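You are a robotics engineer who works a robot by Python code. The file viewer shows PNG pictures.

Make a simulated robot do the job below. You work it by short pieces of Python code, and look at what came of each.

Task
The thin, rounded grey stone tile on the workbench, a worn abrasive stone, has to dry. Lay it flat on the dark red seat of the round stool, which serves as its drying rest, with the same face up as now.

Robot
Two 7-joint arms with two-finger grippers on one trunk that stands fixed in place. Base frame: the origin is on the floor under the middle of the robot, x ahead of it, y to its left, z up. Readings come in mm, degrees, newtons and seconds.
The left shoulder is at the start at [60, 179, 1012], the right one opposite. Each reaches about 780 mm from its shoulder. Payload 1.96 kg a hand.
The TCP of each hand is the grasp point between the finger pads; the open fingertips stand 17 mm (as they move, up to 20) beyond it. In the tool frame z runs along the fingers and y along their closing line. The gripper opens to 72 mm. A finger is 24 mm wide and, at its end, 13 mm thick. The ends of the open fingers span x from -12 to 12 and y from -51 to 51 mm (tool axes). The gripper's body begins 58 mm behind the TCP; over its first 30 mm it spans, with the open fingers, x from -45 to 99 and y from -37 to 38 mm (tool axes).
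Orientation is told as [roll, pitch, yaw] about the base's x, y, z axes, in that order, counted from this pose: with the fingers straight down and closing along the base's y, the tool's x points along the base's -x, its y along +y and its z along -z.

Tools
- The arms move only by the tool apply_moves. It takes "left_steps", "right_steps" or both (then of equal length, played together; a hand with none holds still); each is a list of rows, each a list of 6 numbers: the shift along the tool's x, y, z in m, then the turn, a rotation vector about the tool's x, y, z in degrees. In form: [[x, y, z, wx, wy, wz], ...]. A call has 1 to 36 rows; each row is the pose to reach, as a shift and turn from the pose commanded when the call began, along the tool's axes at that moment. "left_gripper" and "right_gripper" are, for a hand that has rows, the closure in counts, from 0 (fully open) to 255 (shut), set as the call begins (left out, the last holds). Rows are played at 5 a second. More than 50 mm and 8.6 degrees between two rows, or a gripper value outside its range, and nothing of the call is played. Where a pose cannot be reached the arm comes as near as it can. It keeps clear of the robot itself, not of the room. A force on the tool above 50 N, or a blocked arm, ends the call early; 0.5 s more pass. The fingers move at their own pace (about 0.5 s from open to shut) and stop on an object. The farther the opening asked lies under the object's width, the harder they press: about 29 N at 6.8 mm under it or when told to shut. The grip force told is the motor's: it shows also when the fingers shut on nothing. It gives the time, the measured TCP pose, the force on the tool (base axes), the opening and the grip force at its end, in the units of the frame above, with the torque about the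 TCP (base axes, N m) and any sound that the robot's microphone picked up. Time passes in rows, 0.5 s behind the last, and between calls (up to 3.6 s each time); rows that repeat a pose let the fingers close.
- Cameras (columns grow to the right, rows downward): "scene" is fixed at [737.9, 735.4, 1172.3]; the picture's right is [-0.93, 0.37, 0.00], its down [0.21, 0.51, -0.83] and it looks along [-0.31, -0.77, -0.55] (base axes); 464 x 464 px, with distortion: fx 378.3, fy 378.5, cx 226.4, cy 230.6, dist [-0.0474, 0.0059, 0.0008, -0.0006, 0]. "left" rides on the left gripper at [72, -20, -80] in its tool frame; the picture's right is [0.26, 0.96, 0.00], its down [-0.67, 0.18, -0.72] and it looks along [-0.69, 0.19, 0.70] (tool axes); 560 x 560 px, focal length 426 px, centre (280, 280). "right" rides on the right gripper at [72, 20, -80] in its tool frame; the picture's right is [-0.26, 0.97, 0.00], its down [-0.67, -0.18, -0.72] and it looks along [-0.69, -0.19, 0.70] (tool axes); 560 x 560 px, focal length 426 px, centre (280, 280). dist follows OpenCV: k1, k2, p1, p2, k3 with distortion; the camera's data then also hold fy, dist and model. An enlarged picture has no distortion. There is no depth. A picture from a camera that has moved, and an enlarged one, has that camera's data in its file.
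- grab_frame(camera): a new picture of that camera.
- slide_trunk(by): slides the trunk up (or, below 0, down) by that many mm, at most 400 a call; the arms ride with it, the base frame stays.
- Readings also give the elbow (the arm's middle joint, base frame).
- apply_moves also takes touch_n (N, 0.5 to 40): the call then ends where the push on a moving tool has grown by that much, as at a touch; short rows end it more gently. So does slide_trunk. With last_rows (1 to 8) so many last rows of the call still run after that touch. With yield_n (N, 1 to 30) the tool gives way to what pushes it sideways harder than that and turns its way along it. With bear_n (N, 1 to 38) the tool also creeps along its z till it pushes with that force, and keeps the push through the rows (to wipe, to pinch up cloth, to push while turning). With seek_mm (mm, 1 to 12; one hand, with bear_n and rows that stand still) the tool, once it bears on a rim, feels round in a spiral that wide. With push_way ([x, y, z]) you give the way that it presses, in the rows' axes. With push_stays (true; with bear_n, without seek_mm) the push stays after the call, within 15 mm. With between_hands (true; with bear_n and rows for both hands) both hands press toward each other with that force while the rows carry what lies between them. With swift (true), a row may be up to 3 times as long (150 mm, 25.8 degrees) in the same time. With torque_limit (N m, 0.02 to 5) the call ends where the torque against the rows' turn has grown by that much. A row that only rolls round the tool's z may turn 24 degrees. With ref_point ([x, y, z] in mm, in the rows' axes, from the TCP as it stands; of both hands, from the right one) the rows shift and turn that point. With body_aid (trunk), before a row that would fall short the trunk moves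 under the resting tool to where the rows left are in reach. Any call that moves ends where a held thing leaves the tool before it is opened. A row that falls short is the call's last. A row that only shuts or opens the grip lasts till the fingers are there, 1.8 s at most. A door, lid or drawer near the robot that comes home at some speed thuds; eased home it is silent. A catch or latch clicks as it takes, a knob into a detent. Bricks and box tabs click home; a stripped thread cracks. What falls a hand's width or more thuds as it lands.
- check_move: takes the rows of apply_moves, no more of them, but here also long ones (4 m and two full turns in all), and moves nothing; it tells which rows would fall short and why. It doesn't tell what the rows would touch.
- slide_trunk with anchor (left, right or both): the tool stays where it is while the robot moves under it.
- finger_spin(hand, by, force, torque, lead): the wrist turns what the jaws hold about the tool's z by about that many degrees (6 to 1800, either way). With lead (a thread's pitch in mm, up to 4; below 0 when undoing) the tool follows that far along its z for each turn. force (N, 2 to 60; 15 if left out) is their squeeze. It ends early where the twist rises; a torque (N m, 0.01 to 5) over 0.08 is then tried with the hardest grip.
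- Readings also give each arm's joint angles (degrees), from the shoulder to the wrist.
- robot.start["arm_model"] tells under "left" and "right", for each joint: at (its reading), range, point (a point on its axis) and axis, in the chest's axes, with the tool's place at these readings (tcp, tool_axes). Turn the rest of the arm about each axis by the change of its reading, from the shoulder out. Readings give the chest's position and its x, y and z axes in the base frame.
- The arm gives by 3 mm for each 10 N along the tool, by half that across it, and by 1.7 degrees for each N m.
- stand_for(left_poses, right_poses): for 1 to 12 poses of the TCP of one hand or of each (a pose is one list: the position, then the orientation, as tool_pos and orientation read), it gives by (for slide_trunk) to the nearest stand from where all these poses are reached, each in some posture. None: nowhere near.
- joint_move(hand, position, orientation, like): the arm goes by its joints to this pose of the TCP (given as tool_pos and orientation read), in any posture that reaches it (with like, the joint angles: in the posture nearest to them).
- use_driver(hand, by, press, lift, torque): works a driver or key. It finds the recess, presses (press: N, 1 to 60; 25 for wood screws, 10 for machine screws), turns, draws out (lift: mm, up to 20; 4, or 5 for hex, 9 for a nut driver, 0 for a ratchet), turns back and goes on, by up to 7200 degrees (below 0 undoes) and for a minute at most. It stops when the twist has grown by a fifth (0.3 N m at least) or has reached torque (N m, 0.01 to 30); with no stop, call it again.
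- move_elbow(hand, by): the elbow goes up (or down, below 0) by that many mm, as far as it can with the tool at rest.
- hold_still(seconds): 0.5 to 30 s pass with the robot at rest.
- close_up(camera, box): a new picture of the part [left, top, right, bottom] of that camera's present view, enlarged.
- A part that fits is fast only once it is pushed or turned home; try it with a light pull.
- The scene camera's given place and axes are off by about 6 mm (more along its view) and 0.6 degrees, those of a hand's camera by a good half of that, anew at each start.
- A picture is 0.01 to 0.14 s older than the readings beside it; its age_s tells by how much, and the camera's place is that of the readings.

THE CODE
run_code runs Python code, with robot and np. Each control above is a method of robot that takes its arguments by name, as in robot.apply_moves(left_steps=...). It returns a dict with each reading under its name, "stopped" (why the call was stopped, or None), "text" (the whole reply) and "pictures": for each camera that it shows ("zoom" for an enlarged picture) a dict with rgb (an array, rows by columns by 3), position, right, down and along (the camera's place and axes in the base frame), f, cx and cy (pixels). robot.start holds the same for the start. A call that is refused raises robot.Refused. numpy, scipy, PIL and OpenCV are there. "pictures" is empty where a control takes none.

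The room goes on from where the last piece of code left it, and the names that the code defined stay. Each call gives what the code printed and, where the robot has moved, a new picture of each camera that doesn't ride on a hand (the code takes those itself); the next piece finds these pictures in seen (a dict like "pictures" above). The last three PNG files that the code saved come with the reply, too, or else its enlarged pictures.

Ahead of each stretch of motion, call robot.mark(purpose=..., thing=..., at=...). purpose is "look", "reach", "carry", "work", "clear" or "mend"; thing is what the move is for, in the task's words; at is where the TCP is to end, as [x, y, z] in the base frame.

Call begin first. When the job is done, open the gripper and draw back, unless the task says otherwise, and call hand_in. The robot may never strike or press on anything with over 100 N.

Request:
begin()

```text
The code runs in /workdir/runs/start0.
t: 0.0
left_tool_pos: [437.1, -16.9, 888.3]
left_orientation: [0.1, 0.0, 0.0]
left_contact_force: [-0.9, -0.2, -0.5]
left_torque: [0.02, -0.01, 0.0]
left_gripper_width: 72.0
left_finger_force: 0.1
left_joint angles: [-21.7, 26.4, 6.8, 100.7, -3.8, 53.0, 30.1]
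left_elbow: [199.7, 118.8, 1238.9]
right_tool_pos: [386.4, -398.1, 918.1]
right_orientation: [0.0, 0.0, 0.0]
right_contact_force: [0.7, -0.6, -0.9]
right_torque: [-0.01, 0.0, 0.0]
right_gripper_width: 72.2
right_finger_force: 0.0
right_joint angles: [34.0, 17.7, 0.0, 107.1, 0.0, 55.0, -34.0]
right_elbow: [153.3, -245.3, 1258.6]
trunk travel left (down, up): [-557.0, 433.0]
chest position: [2.3, -0.8, 1011.9]
chest axes: [[1.0, 0.0002, -0.0016], [-0.0002, 1.0, 0.0011], [0.0016, -0.0011, 1.0]]
at 0 s; pictures: scene
```

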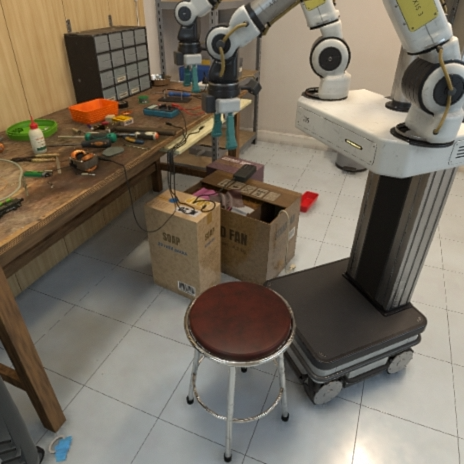

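```python
from PIL import Image
import cv2
def save(p,name,scale=1):
    im=Image.fromarray(np.asarray(p['rgb']).astype(np.uint8))
    if scale!=1: im=im.resize((int(im.width*scale),int(im.height*scale)),Image.LANCZOS)
    im.save(name)
print(robot.start.keys())
print(robot.start['arm_model'])
s=robot.grab_frame(camera='scene')['pictures']['scene']
l=robot.grab_frame(camera='left')['pictures']['left']
r=robot.grab_frame(camera='right')['pictures']['right']
for p in (s,l,r): print({k:v for k,v in p.items() if k!='rgb'})
save(s,'s.png',2);save(l,'l.png',1.5);save(r,'r.png',1.5)
```

```text
dict_keys(['stopped', 'text', 't', 'left_tool_pos', 'left_orientation', 'left_contact_force', 'left_torque', 'left_gripper_width', 'left_finger_force', 'left_joint angles', 'left_elbow', 'right_tool_pos', 'right_orientation', 'right_contact_force', 'right_torque', 'right_gripper_width', 'right_finger_force', 'right_joint angles', 'right_elbow', 'trunk travel left (down, up)', 'chest position', 'chest axes', 'pictures', 'arm_model'])
{'left': {'at': [-21.73, 26.41, 6.82, 100.72, -3.78, 53.05, 30.15], 'range': [[-129.0, 129.0], [-18.0, 155.0], [-147.0, 147.0], [2.0, 147.0], [-164.0, 164.0], [-115.0, 55.0], [-172.0, 172.0]], 'point': [[58.5, 179.5, -99.7], [58.3, 179.6, 0.3], [91.7, 166.4, 72.9], [196.5, 120.2, 227.1], [284.9, 71.6, 194.7], [432.4, -14.0, 67.2], [432.6, -14.1, -2.8]], 'axis': [[-0.0016, 0.0011, 1.0], [0.3702, 0.9289, -0.0004], [-0.4117, 0.1637, -0.8965], [0.4665, 0.8829, -0.053], [-0.6927, 0.4019, 0.5989], [0.5017, 0.865, -0.0002], [-0.0024, 0.0016, 1.0]], 'slides': [False, False, False, False, False, False, False], 'tcp': [432.8, -14.3, -120.8], 'tool_axes': [[-1.0, -0.0006, -0.0024], [-0.0006, 1.0, -0.0016], [0.0024, -0.0016, -1.0]]}, 'right': {'at': [33.98, 17.73, 0.01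, 107.14, 0.02, 54.97, -34.0], 'range': [[-129.0, 129.0], [-18.0, 155.0], [-147.0, 147.0], [2.0, 147.0], [-164.0, 164.0], [-115.0, 55.0], [-172.0, 172.0]], 'point': [[58.5, -177.6, -99.3], [58.3, -177.5, 0.7], [78.7, -191.2, 77.9], [153.4, -241.5, 247.5], [238.0, -298.5, 218.8], [383.0, -396.3, 97.4], [383.3, -396.4, 27.4]], 'axis': [[0.0016, -0.0011, -1.0], [0.5589, 0.8292, 0.0], [0.2509, -0.1691, 0.9531], [0.5589, 0.8293, 0.0001], [0.6814, -0.4591, -0.57], [0.559, 0.8292, 0.0003], [0.0042, -0.0024, -1.0]], 'slides': [False, False, False, False, False, False, False], 'tcp': [383.8, -396.7, -90.6], 'tool_axes': [[-1.0, -0.0001, -0.0042], [-0.0001, 1.0, -0.0024], [0.0042, -0.0024, -1.0]]}}
{'position': array([ 737.9,  735.4, 1172.3]), 'right': array([-0.9281,  0.3724,  0.    ]), 'down': array([ 0.2055,  0.5123, -0.8338]), 'along': array([-0.3105, -0.7739, -0.552 ]), 'f': 378.3, 'cx': 226.4, 'cy': 230.6, 'fy': 378.5, 'dist': array([-0.0474,  0.0059,  0.0008, -0.0006,  0.    ]), 'model': 'radial', 'age_s': 0.035}
{'position': array([364.3, -35.9, 969.2]), 'right': array([-2.633e-01,  9.648e-01, -1.000e-04]), 'down': array([0.6747, 0.1842, 0.7147]), 'along': array([ 0.6895,  0.1881, -0.6994]), 'f': 425.5, 'cx': 280.0, 'cy': 280.0, 'age_s': 0.035}
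{'position': array([ 313. , -379.1,  998.7]), 'right': array([ 2.614e-01,  9.653e-01, -1.000e-04]), 'down': array([ 0.6738, -0.1824,  0.7161]), 'along': array([ 0.6913, -0.1873, -0.698 ]), 'f': 425.5, 'cx': 280.0, 'cy': 280.0, 'age_s': 0.037}
at 0 s; pictures: s.png, l.png, r.png
```

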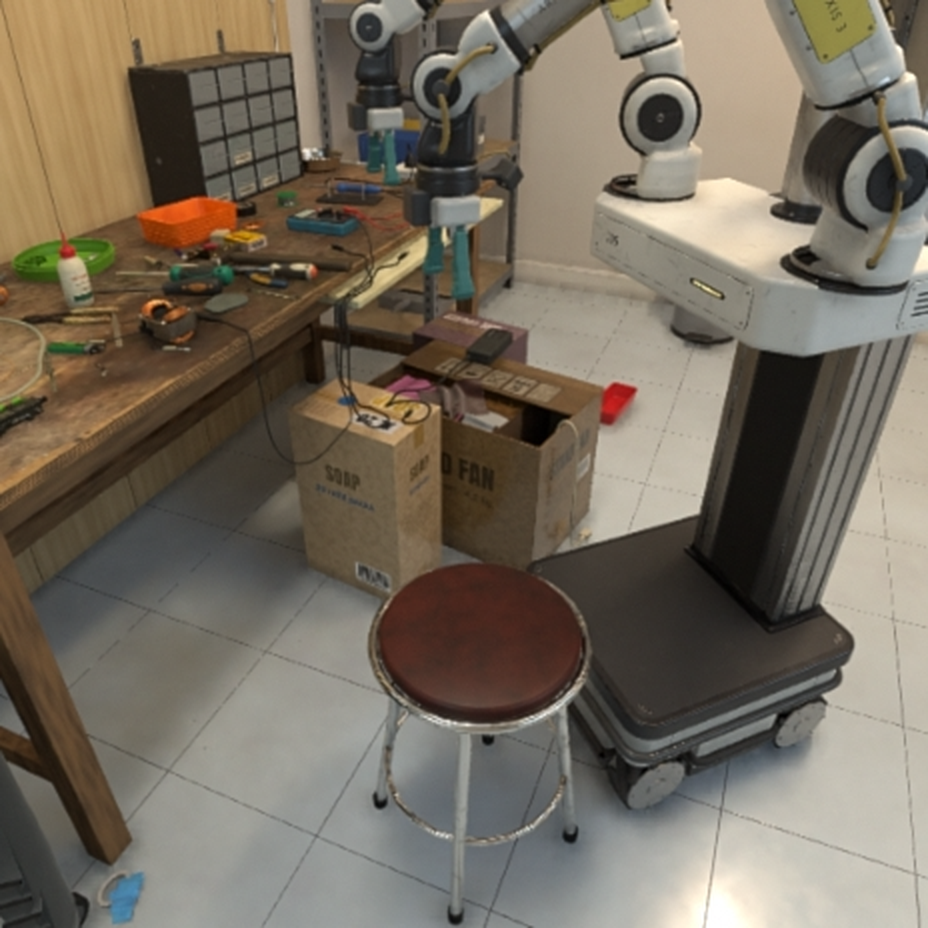

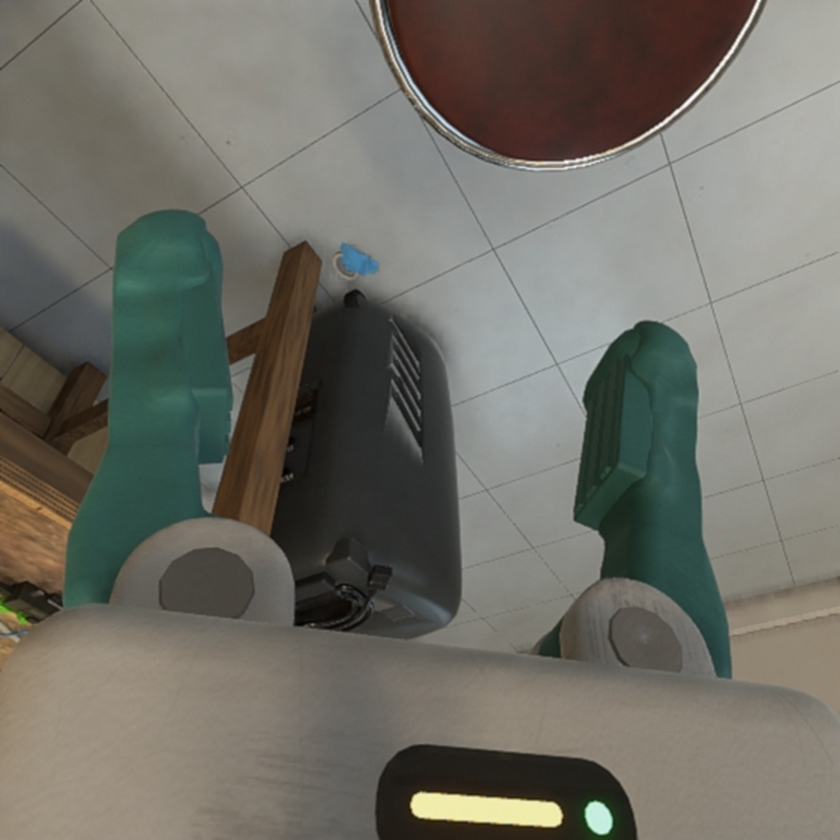

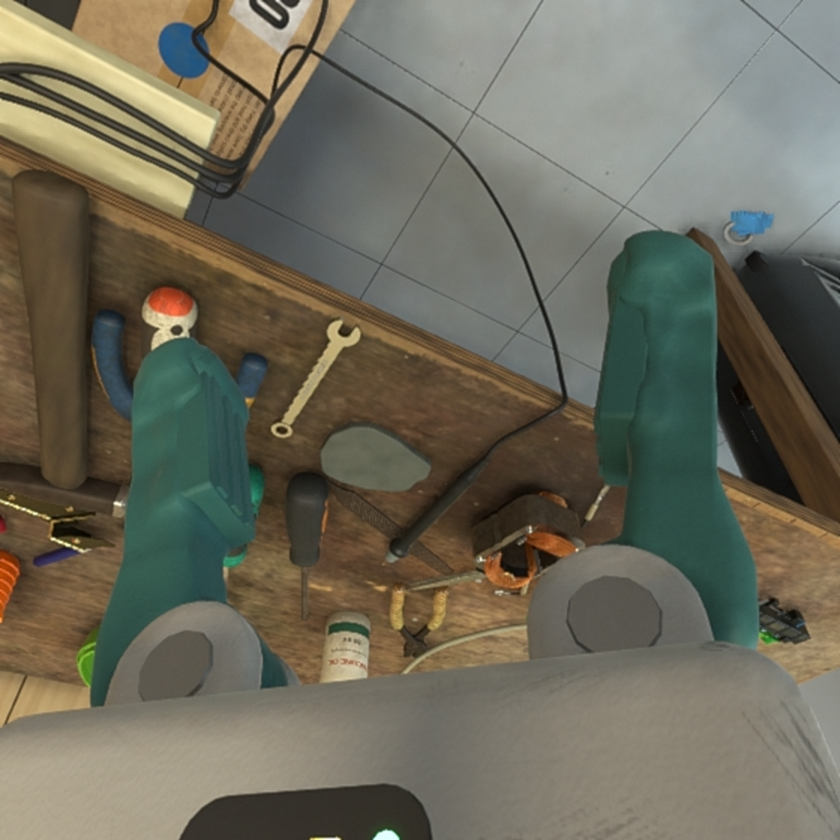

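```python
z1=robot.close_up(camera='scene',box=[70,115,150,195])['pictures']['zoom']
z2=robot.close_up(camera='right',box=[170,220,350,400])['pictures']['zoom']
z3=robot.close_up(camera='scene',box=[0,60,260,320])['pictures']['zoom']
for p in (z1,z2,z3): print({k:v for k,v in p.items() if k!='rgb'}, p['rgb'].shape)
save(z1,'z1.png',2);save(z2,'z2.png',1.5);save(z3,'z3.png',2)
```

```text
{'position': array([ 737.9,  735.4, 1172.3]), 'right': array([-0.9281,  0.3724,  0.    ]), 'down': array([ 0.2055,  0.5123, -0.8338]), 'along': array([-0.3105, -0.7739, -0.552 ]), 'f': 2147.4, 'cx': 898.4, 'cy': 665.2, 'age_s': 0.035} (464, 464, 3)
{'position': array([ 313. , -379.1,  998.7]), 'right': array([ 2.614e-01,  9.653e-01, -1.000e-04]), 'down': array([ 0.6738, -0.1824,  0.7161]), 'along': array([ 0.6913, -0.1873, -0.698 ]), 'f': 1323.7, 'cx': 342.2, 'cy': 186.7, 'age_s': 0.037} (560, 560, 3)
{'position': array([ 737.9,  735.4, 1172.3]), 'right': array([-0.9281,  0.3724,  0.    ]), 'down': array([ 0.2055,  0.5123, -0.8338]), 'along': array([-0.3105, -0.7739, -0.552 ]), 'f': 659.3, 'cx': 404.7, 'cy': 305.5, 'age_s': 0.035} (464, 464, 3)
at 0 s; pictures: z1.png, z2.png, z3.png
```

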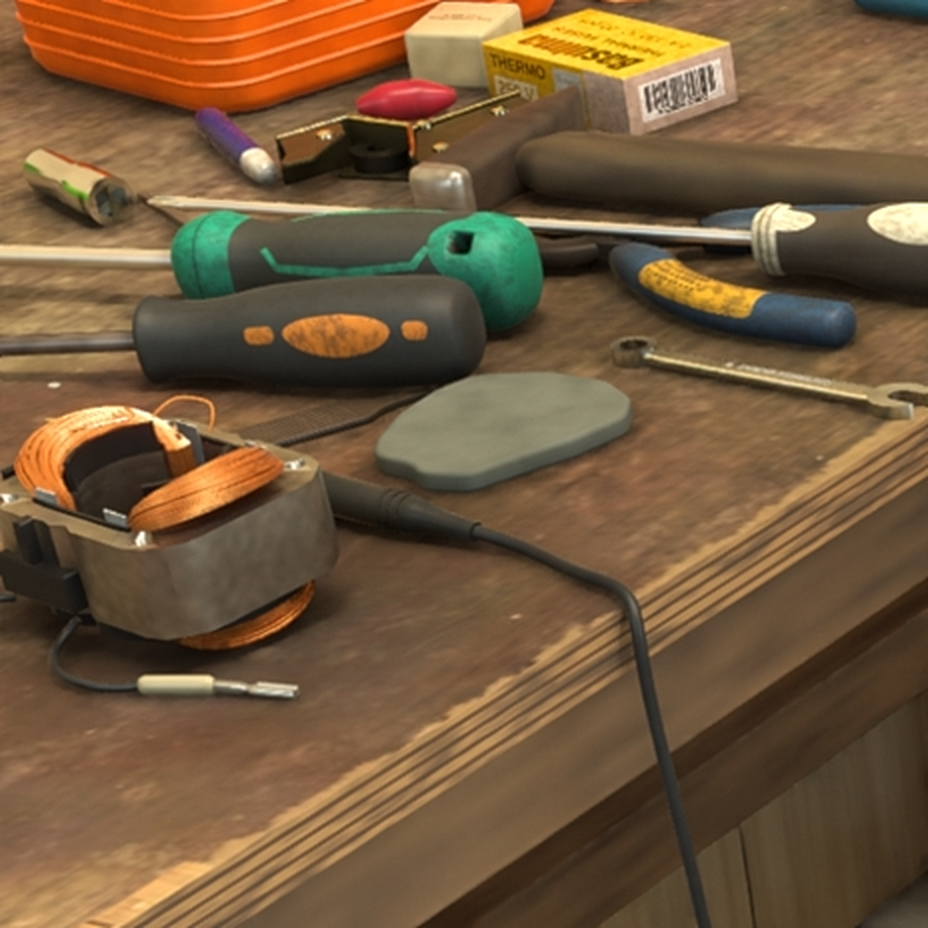

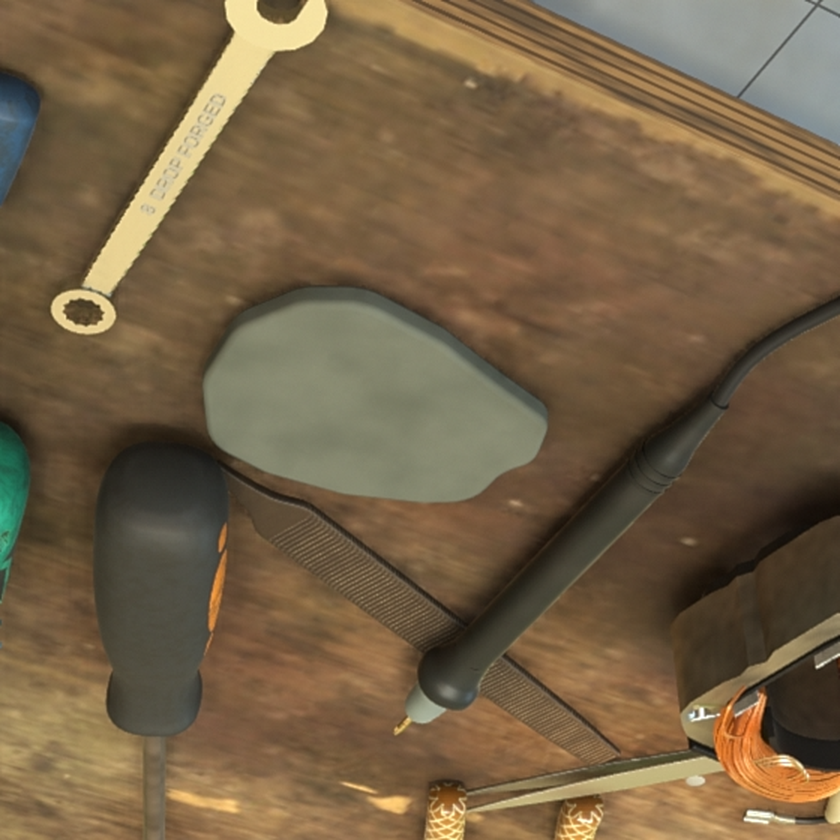

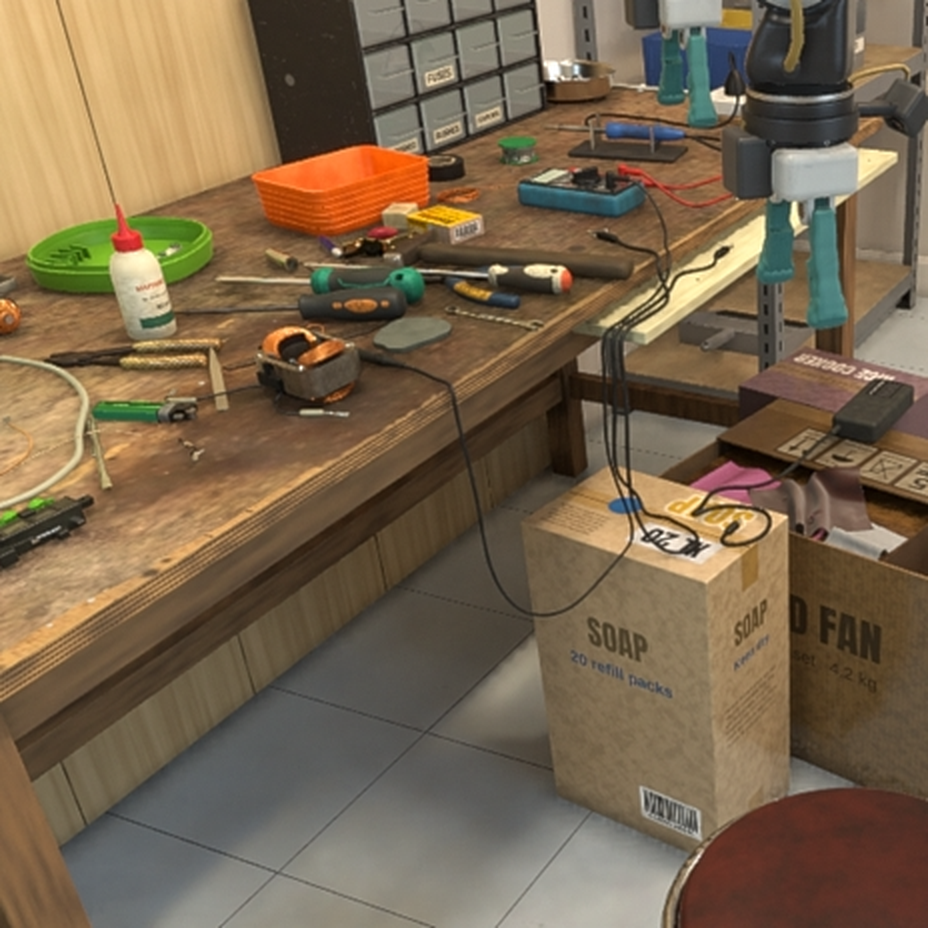

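```python
def ray(p,u,v):
    f=p['f'];fy=p.get('fy',f)
    if 'dist' in p and p['dist'] is not None:
        K=np.array([[f,0,p['cx']],[0,fy,p['cy']],[0,0,1.]])
        x,y=cv2.undistortPoints(np.array([[[u,v]]],float),K,np.array(p['dist'],float))[0,0]
    else: x=(u-p['cx'])/f;y=(v-p['cy'])/fy
    d=np.array(p['along'])+x*np.array(p['right'])+y*np.array(p['down'])
    return np.array(p['position'],float),d/np.linalg.norm(d)
def tri(*rs):
    A=np.zeros((3,3));b=np.zeros(3)
    for o,d in rs:
        M=np.eye(3)-np.outer(d,d);A+=M;b+=M@o
    P=np.linalg.solve(A,b)
    return P.round(1),[round(float(np.linalg.norm(np.cross(P-o,d))),1) for o,d in rs]
def onz(p,u,v,z):
    o,d=ray(p,u,v);return o+d*(z-o[2])/d[2]
def proj(p,P):
    q=np.atleast_2d(P)-p['position']
    x=q@p['right']/(q@p['along']);y=q@p['down']/(q@p['along'])
    if 'dist' in p:
        k1,k2,p1,p2,k3=p['dist'];r2=x*x+y*y
        g=1+k1*r2+k2*r2**2
        x,y=x*g+2*p1*x*y+p2*(r2+2*x*x),y*g+p1*(r2+2*y*y)+2*p2*x*y
    return np.stack([p['cx']+p['f']*x,p['cy']+p.get('fy',p['f'])*y],-1)
for n,a,b in [('ring',(633,345),(84,312)),('iron cable start',(477,531),(719,402)),('spot',(820,458),(471,83)),('spot2',(515,617),(689,541)),('stone tip',(445,478),(545,425)),('stone notch',(413,462),(500,475))]:
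    print(n,tri(ray(z1,a[0]/2,a[1]/2),ray(z2,b[0]/1.5,b[1]/1.5)))
# floor check
print('blue tape',tri(ray(s,126/2,897/2),ray(l,357/1.5,260/1.5),ray(r,750/1.5,222/1.5)))
print('blue dot',tri(ray(z3,624/2,506/2),ray(r,184/1.5,50/1.5)))
z4=robot.close_up(camera='scene',box=[170,260,310,400])['pictures']['zoom']
z5=robot.close_up(camera='left',box=[240,0,520,280])['pictures']['zoom']
save(z4,'z4.png',2);save(z5,'z5.png',1.5)
```

```text
ring (array([ 597.8, -555. ,  700.4]), [3.3, 3.3])
iron cable start (array([ 661.4, -424.9,  702. ]), [2.6, 2.6])
spot (array([ 560.7, -455.6,  696.2]), [3.5, 3.5])
spot2 (array([ 670.7, -428. ,  700. ]), [25.5, 25.5])
stone tip (array([ 663.6, -467.1,  700.2]), [4.4, 4.4])
stone notch (array([ 672.1, -480. ,  703.1]), [2.2, 2.2])
blue tape (array([981.4,  18.3,  -5.3]), [5.3, 9.6, 5.5])
blue dot (array([ 426.3, -612.7,  413.9]), [6.5, 6.5])
at 0 s; pictures: z4.png, z5.png
```

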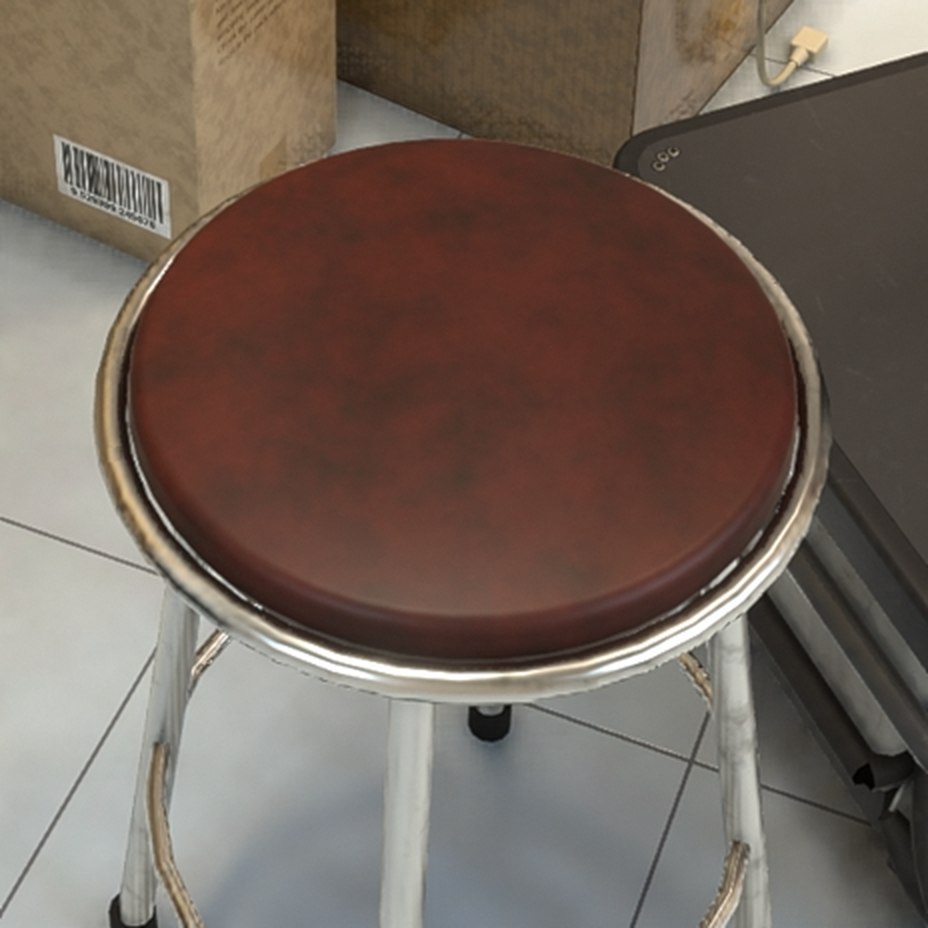

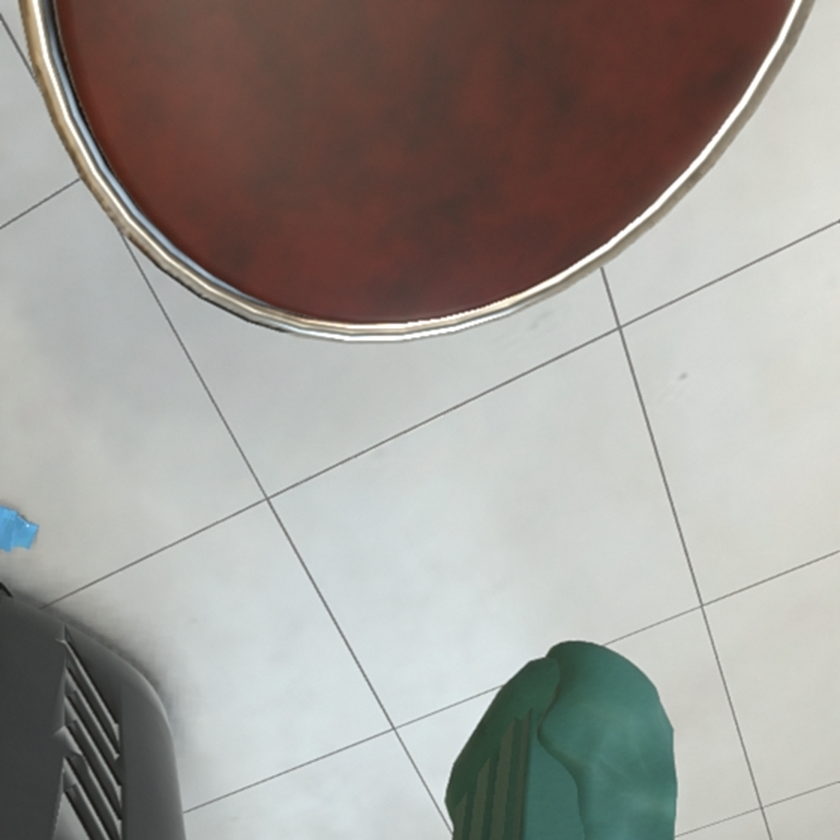

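```python
from scipy.optimize import least_squares
from PIL import ImageDraw
def ortho(p,cx,cy,z,half=100,res=4.5,name=None,grid=20):
    n=int(2*half*res)
    j,i=np.meshgrid(np.arange(n),np.arange(n))
    X=cx+half-i/res; Y=cy+half-j/res
    uv=proj(p,np.stack([X.ravel(),Y.ravel(),np.full(X.size,z)],-1)).reshape(n,n,2).astype(np.float32)-0.5
    im=Image.fromarray(cv2.remap(np.asarray(p['rgb']).astype(np.uint8),uv[...,0],uv[...,1],cv2.INTER_CUBIC))
    d=ImageDraw.Draw(im,'RGBA')
    f=lambda x,y:((cy+half-y)*res,(cx+half-x)*res)
    if grid:
      for x in range(int(np.ceil((cx-half)/grid)*grid),int(cx+half),grid):
        d.line([f(x,cy+half),f(x,cy-half)],fill=(255,255,255,60));d.text(f(x,cy+half),str(x),fill=(255,255,0))
      for y in range(int(np.ceil((cy-half)/grid)*grid),int(cy+half),grid):
        d.line([f(cx+half,y),f(cx-half,y)],fill=(255,255,255,60));d.text(f(cx+half,y),str(y),fill=(255,255,0))
    if name: im.save(name)
    return im,d,f
ortho(z2,640,-500,700,name='o1.png')
ortho(z1,640,-500,700,name='o2.png')
# stool: outer chrome ring
ps=[(95,420),(103,350),(130,292),(110,500),(160,573),(230,634),(320,679),(410,700),(500,703),(600,686),(700,645),(770,590),(815,520),(831,440),(820,365),(790,303)]
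pl=[(20,10),(37,90),(79,180),(130,242),(200,296),(290,333),(380,342),(470,329),(540,302),(603,268),(690,198),(760,110),(812,15)]
def res(x):
    o=[]
    for p,pts,k in((z4,ps,2),(z5,pl,1.5)):
        for u,v in pts:
            O,D=ray(p,u/k,v/k)
            t=np.linspace(0,2*np.pi,1440)
            C=np.stack([x[0]+x[3]*np.cos(t),x[1]+x[3]*np.sin(t),np.full(t.size,x[2])],-1)
            dist=np.linalg.norm(np.cross(C-O,D),axis=1).min()
            P=onz(p,u/k,v/k,x[2]);sg=np.sign(np.hypot(P[0]-x[0],P[1]-x[1])-x[3])
            o.append(sg*dist-7)
    return o
f=least_squares(res,[450,100,450,140],diff_step=1e-3);print(f.x,np.round(f.fun,1))
for uv in [(380,803),(455,918),(570,837),(488,741)]: print(onz(s,uv[0]/2,uv[1]/2,3))
for z in (470,480,490,500):
    pts=np.array([onz(z4,u/2,v/2,z) for u,v in [(460,141),(300,175),(180,262),(138,380),(190,505),(300,583),(460,612),(620,577),(740,490),(790,380),(745,268),(620,177)]])
    g=least_squares(lambda x:np.hypot(pts[:,0]-x[0],pts[:,1]-x[1])-x[2],[450,100,130]);print(z,g.x,np.abs(g.fun).max())
```

```text
[439.17604418  94.80993147 419.29740258 139.05517201] [ 4.8  6.   6.   4.5  1.8  0.9  0.4 -0.3 -1.  -1.6 -1.1 -0.4 -0.4 -0.8
 -0.5 -0.  -1.7 -1.3 -2.1 -3.7 -4.9 -4.9 -4.4 -2.9 -2.  -0.1  2.5  3.4
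  4. ]
[578.67476849  11.77600879   3.        ]
[531.66798509 230.85766464   3.        ]
[312.76543034 183.58443697   3.        ]
[361.27971335 -32.41747155   3.        ]
470 [453.53651746 116.73305712 122.5485123 ] 3.5068777977093646
480 [457.58554902 125.54221174 120.80355272] 3.456943417050738
490 [461.63458068 134.35136622 119.05859314] 3.407008900927636
500 [465.68361247 143.16052049 117.31363357] 3.357074173901907
at 0 s; pictures: o1.png, o2.png
```

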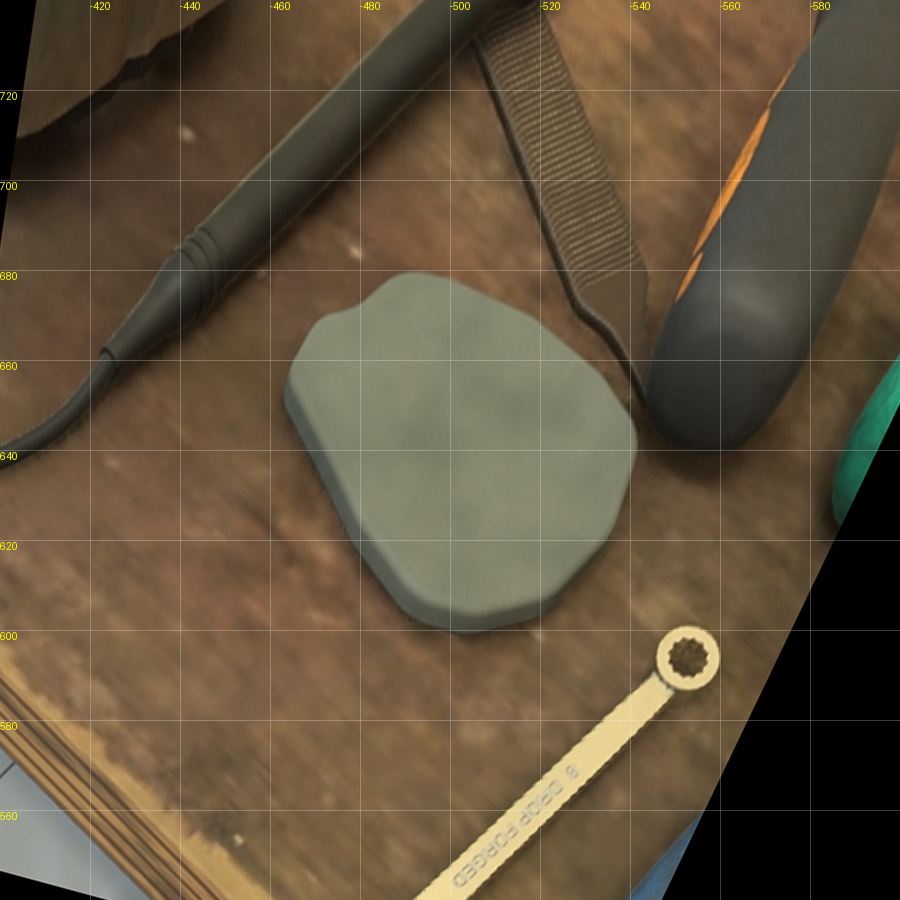

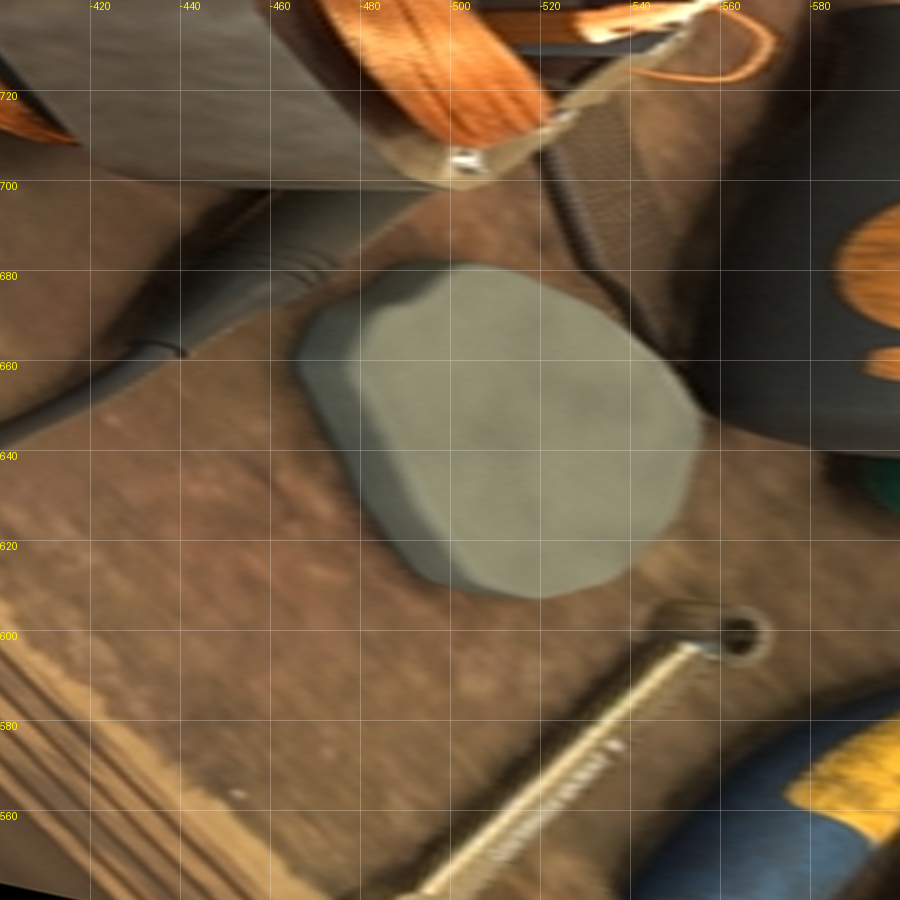

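```python
g1=robot.close_up(camera='scene',box=[190,85,260,155])['pictures']['zoom']
g2=robot.close_up(camera='right',box=[30,210,230,410])['pictures']['zoom']
g3=robot.close_up(camera='left',box=[20,125,220,325])['pictures']['zoom']
save(g1,'g1.png',2);save(g2,'g2.png',1.5);save(g3,'g3.png',1.5)
```

```text
at 0 s; pictures: g1.png, g2.png, g3.png
```

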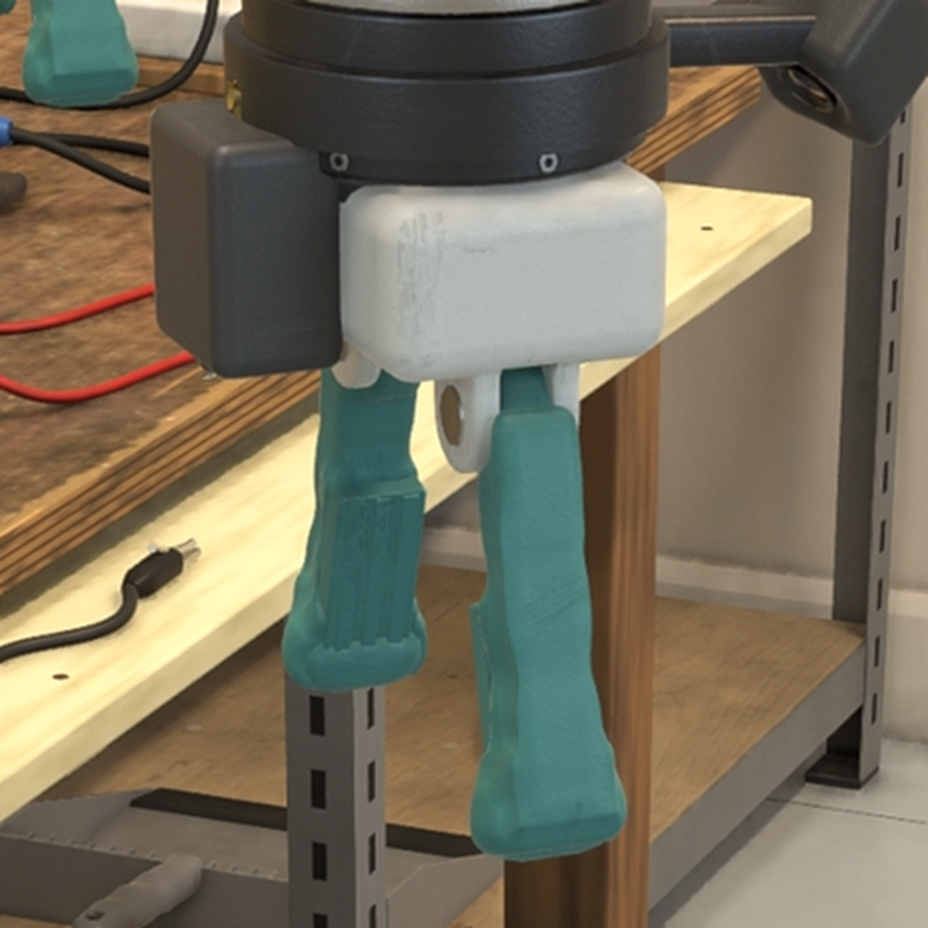

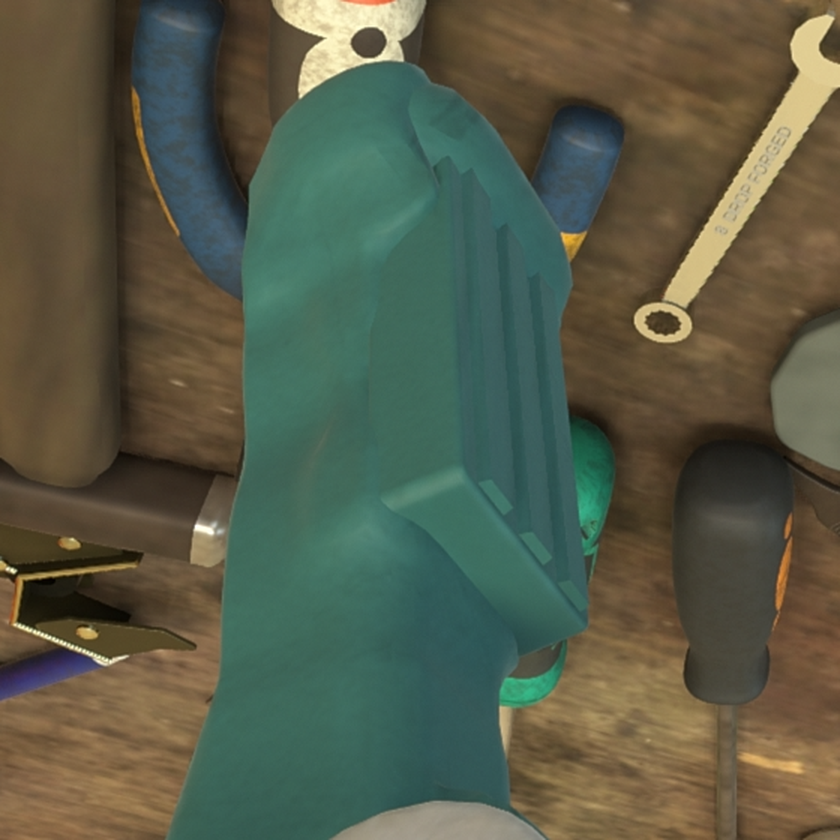

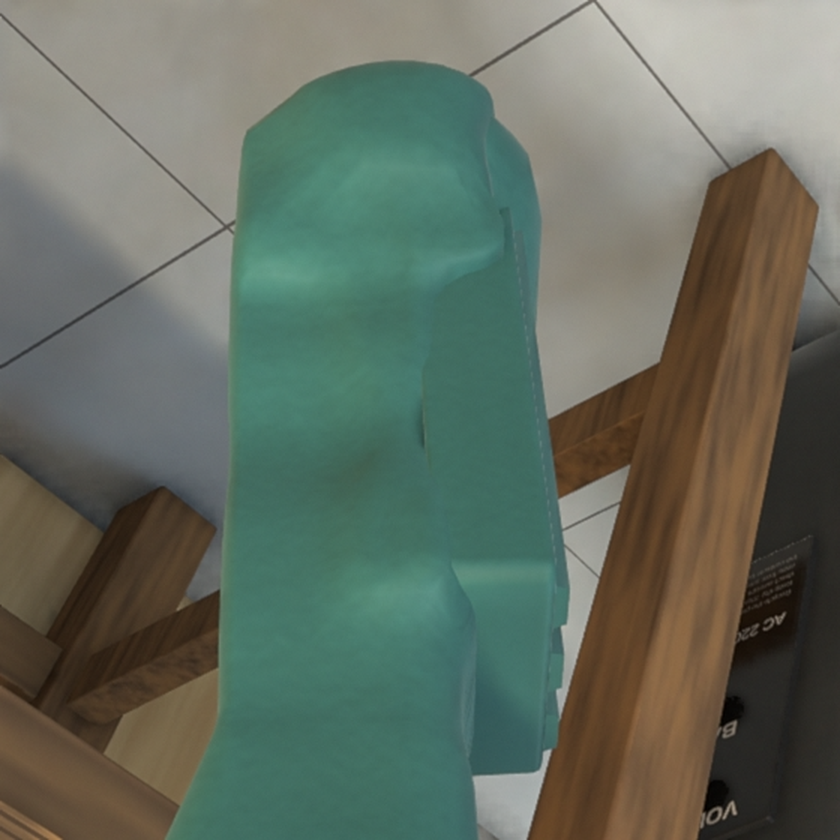

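```python
from scipy.spatial.transform import Rotation as Rot
R0=np.diag([-1.,1,-1])
def Rof(o): return Rot.from_euler('xyz',o,degrees=True).as_matrix()@R0
def oof(R): return Rot.from_matrix(R@R0.T).as_euler('xyz',degrees=True)
st=robot.start
def intool(p,h,rd=st):
    R=Rof(rd[h+'_orientation']);T=np.array(rd[h+'_tool_pos'])
    q=dict(p);q['position']=R.T@(p['position']-T)
    for k in('right','down','along'): q[k]=R.T@p[k]
    return q
G2=intool(g2,'right');G3=intool(g3,'left');Rr=intool(r,'right');Ll=intool(l,'left')
print(G2['position'],G3['position'])
for n,a,b in [('pad root',(465,468),(548,563)),('pad tip',(440,163),(502,210)),('pad far root',(586,628),(540,768)),('tip',(420,85),(495,118)),('tip2',(400,62),(420,62)),('outer',(252,180),(245,132))]:
    print(n,tri(ray(G2,a[0]/1.5,a[1]/1.5),ray(G3,b[0]/1.5,b[1]/1.5)))
print('pivot',tri(ray(Rr,176/1.5,664/1.5),ray(Ll,206/1.5,583/1.5)),tri(ray(Rr,614/1.5,613/1.5),ray(Ll,645/1.5,640/1.5)))
# side profile on the plane x=+8
def side(p,x0,name):
    res=9;Y,Z=np.meshgrid(np.arange(-60,0,1/res),np.arange(-60,30,1/res))
    uv=proj(p,np.stack([np.full(Y.size,x0),Y.ravel(),Z.ravel()],-1)).reshape(*Y.shape,2).astype(np.float32)-.5
    im=Image.fromarray(cv2.remap(np.asarray(p['rgb']).astype(np.uint8),uv[...,0],uv[...,1],cv2.INTER_CUBIC))
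    d=ImageDraw.Draw(im,'RGBA')
    for y in range(-60,0,5): d.line([((y+60)*res,0),((y+60)*res,90*res)],fill=(255,255,255,70));d.text(((y+60)*res,0),str(y))
    for z in range(-60,30,5): d.line([(0,(z+60)*res),(60*res,(z+60)*res)],fill=(255,255,255,70));d.text((0,(z+60)*res),str(z))
    im.save(name)
side(G3,8,'p1.png');side(G2,8,'p2.png')
ortho(r,600,-480,698,half=180,res=2.5,name='o1.png')
def Rtilt(yaw,tilt):
    # fingers lean away (toward heading yaw) by tilt about the closing axis
    return Rof([0,-tilt,yaw])
for P in [(640,-502,720),(600,-470,720),(580,-450,720)]:
  for yaw,t in [(40,0),(40,20),(15,20),(-29,0),(-29,15),(-29,25),(-29,35)]:
    try: o=robot.stand_for(right_poses=[list(P)+[0,-t,yaw]]);print(P,yaw,t,o['text'])
    except Exception as e: print(e)
```

```text
[ 73.4  19.  -80.6] [ 72.8        -18.858774   -80.93303802]
pad root (array([ 13.6, -28. , -23.3]), [1.0, 1.0])
pad tip (array([ 14.4, -35.5,   1.1]), [1.0, 1.0])
pad far root (array([  0.4, -27.5, -24.3]), [1.1, 1.1])
tip (array([ 16.5, -37.2,   6.5]), [0.9, 0.9])
tip2 (array([ 12.8, -43.5,  15.8]), [1.2, 1.2])
outer (array([ 14.5, -49.1,   3.2]), [0.8, 0.8])
pivot (array([ 15.3, -24.2, -50.6]), [0.8, 0.8]) (array([ 15.1,  22. , -50.6]), [1.1, 1.1])
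(640, -502, 720) 40 0 by: None
(640, -502, 720) 40 20 by: None
(640, -502, 720) 15 20 by: None
(640, -502, 720) -29 0 by: None
(640, -502, 720) -29 15 by: None
(640, -502, 720) -29 25 by: None
(640, -502, 720) -29 35 by: -100.0
(600, -470, 720) 40 0 by: None
(600, -470, 720) 40 20 by: None
(600, -470, 720) 15 20 by: None
(600, -470, 720) -29 0 by: None
(600, -470, 720) -29 15 by: None
(600, -470, 720) -29 25 by: -100.0
(600, -470, 720) -29 35 by: -100.0
(580, -450, 720) 40 0 by: None
(580, -450, 720) 40 20 by: None
(580, -450, 720) 15 20 by: -100.0
(580, -450, 720) -29 0 by: None
(580, -450, 720) -29 15 by: -100.0
(580, -450, 720) -29 25 by: -100.0
(580, -450, 720) -29 35 by: -100.0
at 0 s; pictures: scene, p1.png, p2.png, o1.png
```

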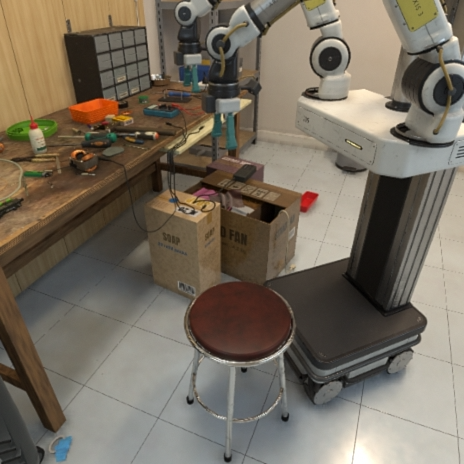

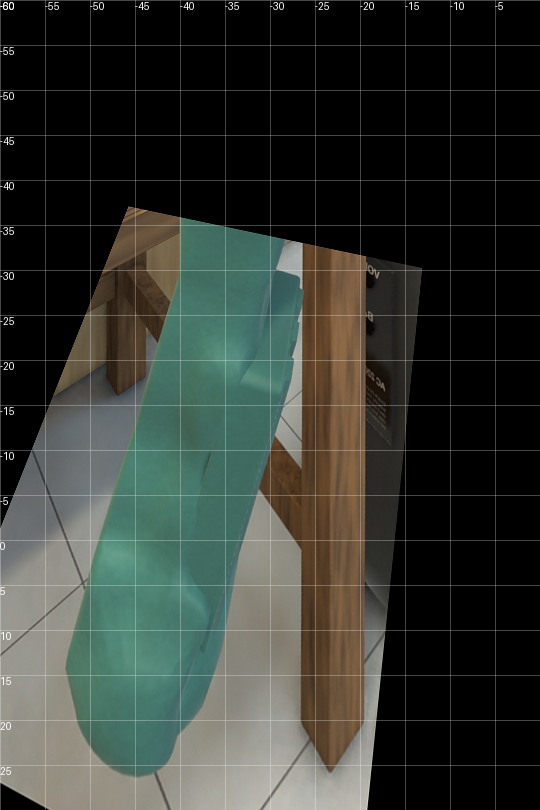

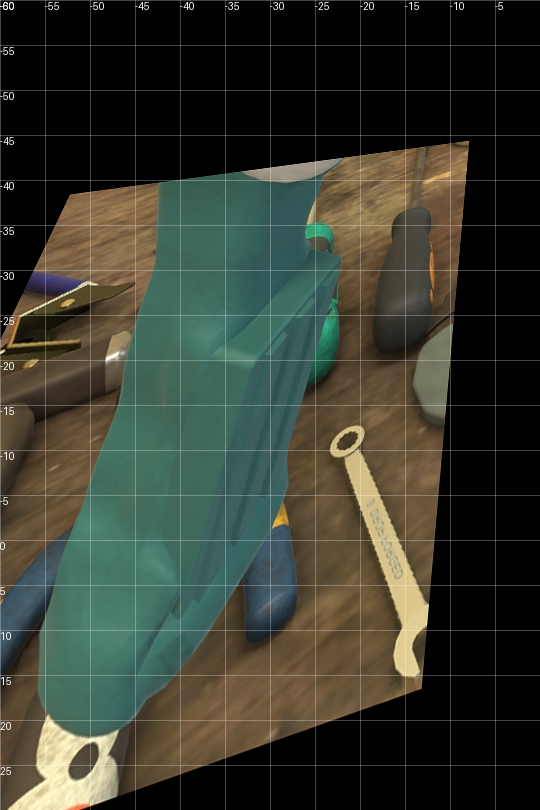

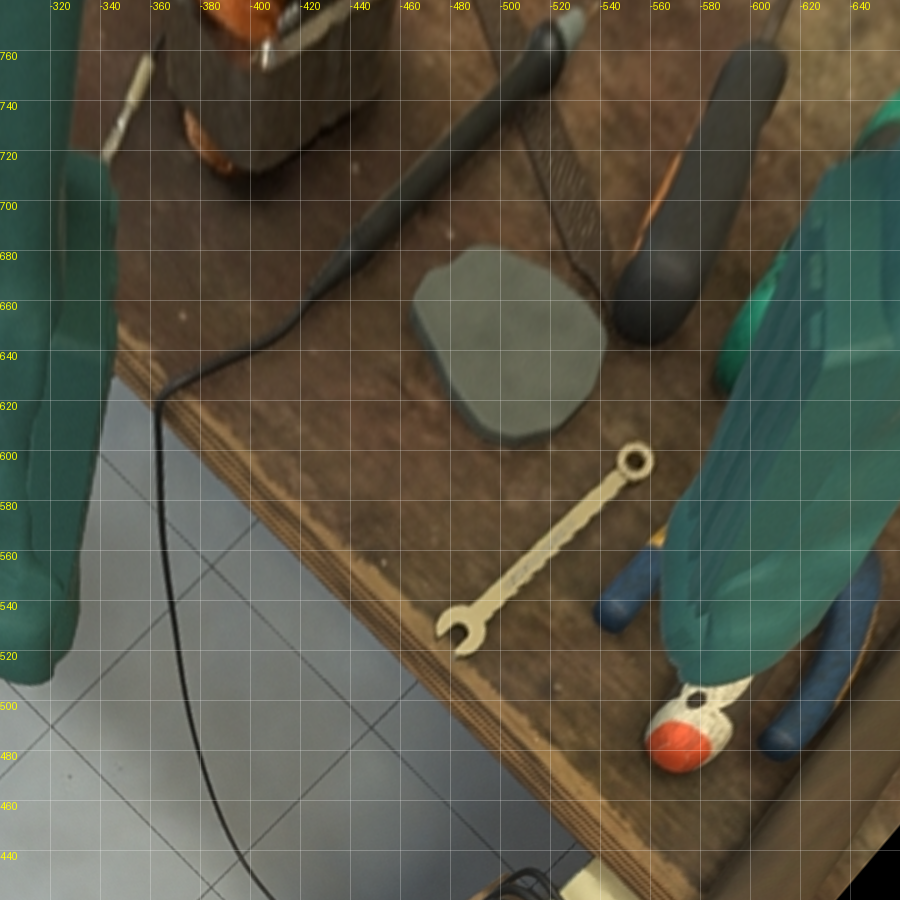

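```python
print('plank corner',tri(ray(z3,641/2,335/2),ray(r,218/1.5,112/1.5)))
# bench edge (top/side boundary) from the right camera
e=[onz(z2,u/1.5,v/1.5,698) for u,v in [(408,0),(620,100),(840,203)]]
print(np.round(e,1))
e2=[onz(z1,u/2,v/2,698) for u,v in [(125,928),(640,605),(928,425)]]
print(np.round(e2,1))
d=e[2]-e[0];print(np.degrees(np.arctan2(d[1],d[0])));d=e2[0]-e2[2];print(np.degrees(np.arctan2(d[1],d[0])))
def Rside(head,dip):
    # fingers point along heading, dipped below level; tool y down/back
    h=np.radians(head);a=np.radians(dip)
    n=np.array([np.cos(h),np.sin(h),0]);up=np.array([0,0,1.])
    z=np.cos(a)*n-np.sin(a)*up;y=-np.sin(a)*n-np.cos(a)*up
    return np.stack([np.cross(y,z),y,z],1)
poses=[([646,-507,750],Rside(-44,50)),([646,-507,720],Rside(-44,50)),([580,-443,722],Rside(-44,50)),([525,-392,703],Rside(-44,0)),([550,-416,703],Rside(-44,0)),([425,90,485],Rside(30,25)),([400,75,490],Rside(30,55))]
print(robot.stand_for(right_poses=[list(P)+list(oof(R)) for P,R in poses])['text'])
for P,R in poses: print(oof(R).round(1),robot.stand_for(right_poses=[list(P)+list(oof(R))])['text'])
e1=robot.close_up(camera='right',box=[200,170,320,290])['pictures']['zoom'];save(e1,'e1.png',1.5)
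e3=robot.close_up(camera='scene',box=[110,120,190,200])['pictures']['zoom'];save(e3,'e3.png',2)
```

```text
plank corner (array([ 413.3, -515.1,  659.5]), [8.6, 8.6])
[[ 532.2 -459.2  698. ]
 [ 566.9 -426.   698. ]
 [ 606.4 -388.   698. ]]
[[ 769.4 -232.3  698. ]
 [ 628.1 -372.8  698. ]
 [ 528.5 -471.4  698. ]]
43.820197068907916
44.77669152501697
by: None
[-40.   0.  46.] by: -100.0
[-40.   0.  46.] by: None
[-40.   0.  46.] by: -100.0
[-90.   0.  46.] by: 0.0
[-90.   0.  46.] by: -100.0
[-65.   0. 120.] by: -100.0
[-35.   0. 120.] by: -100.0
at 0 s; pictures: scene, e1.png, e3.png
```

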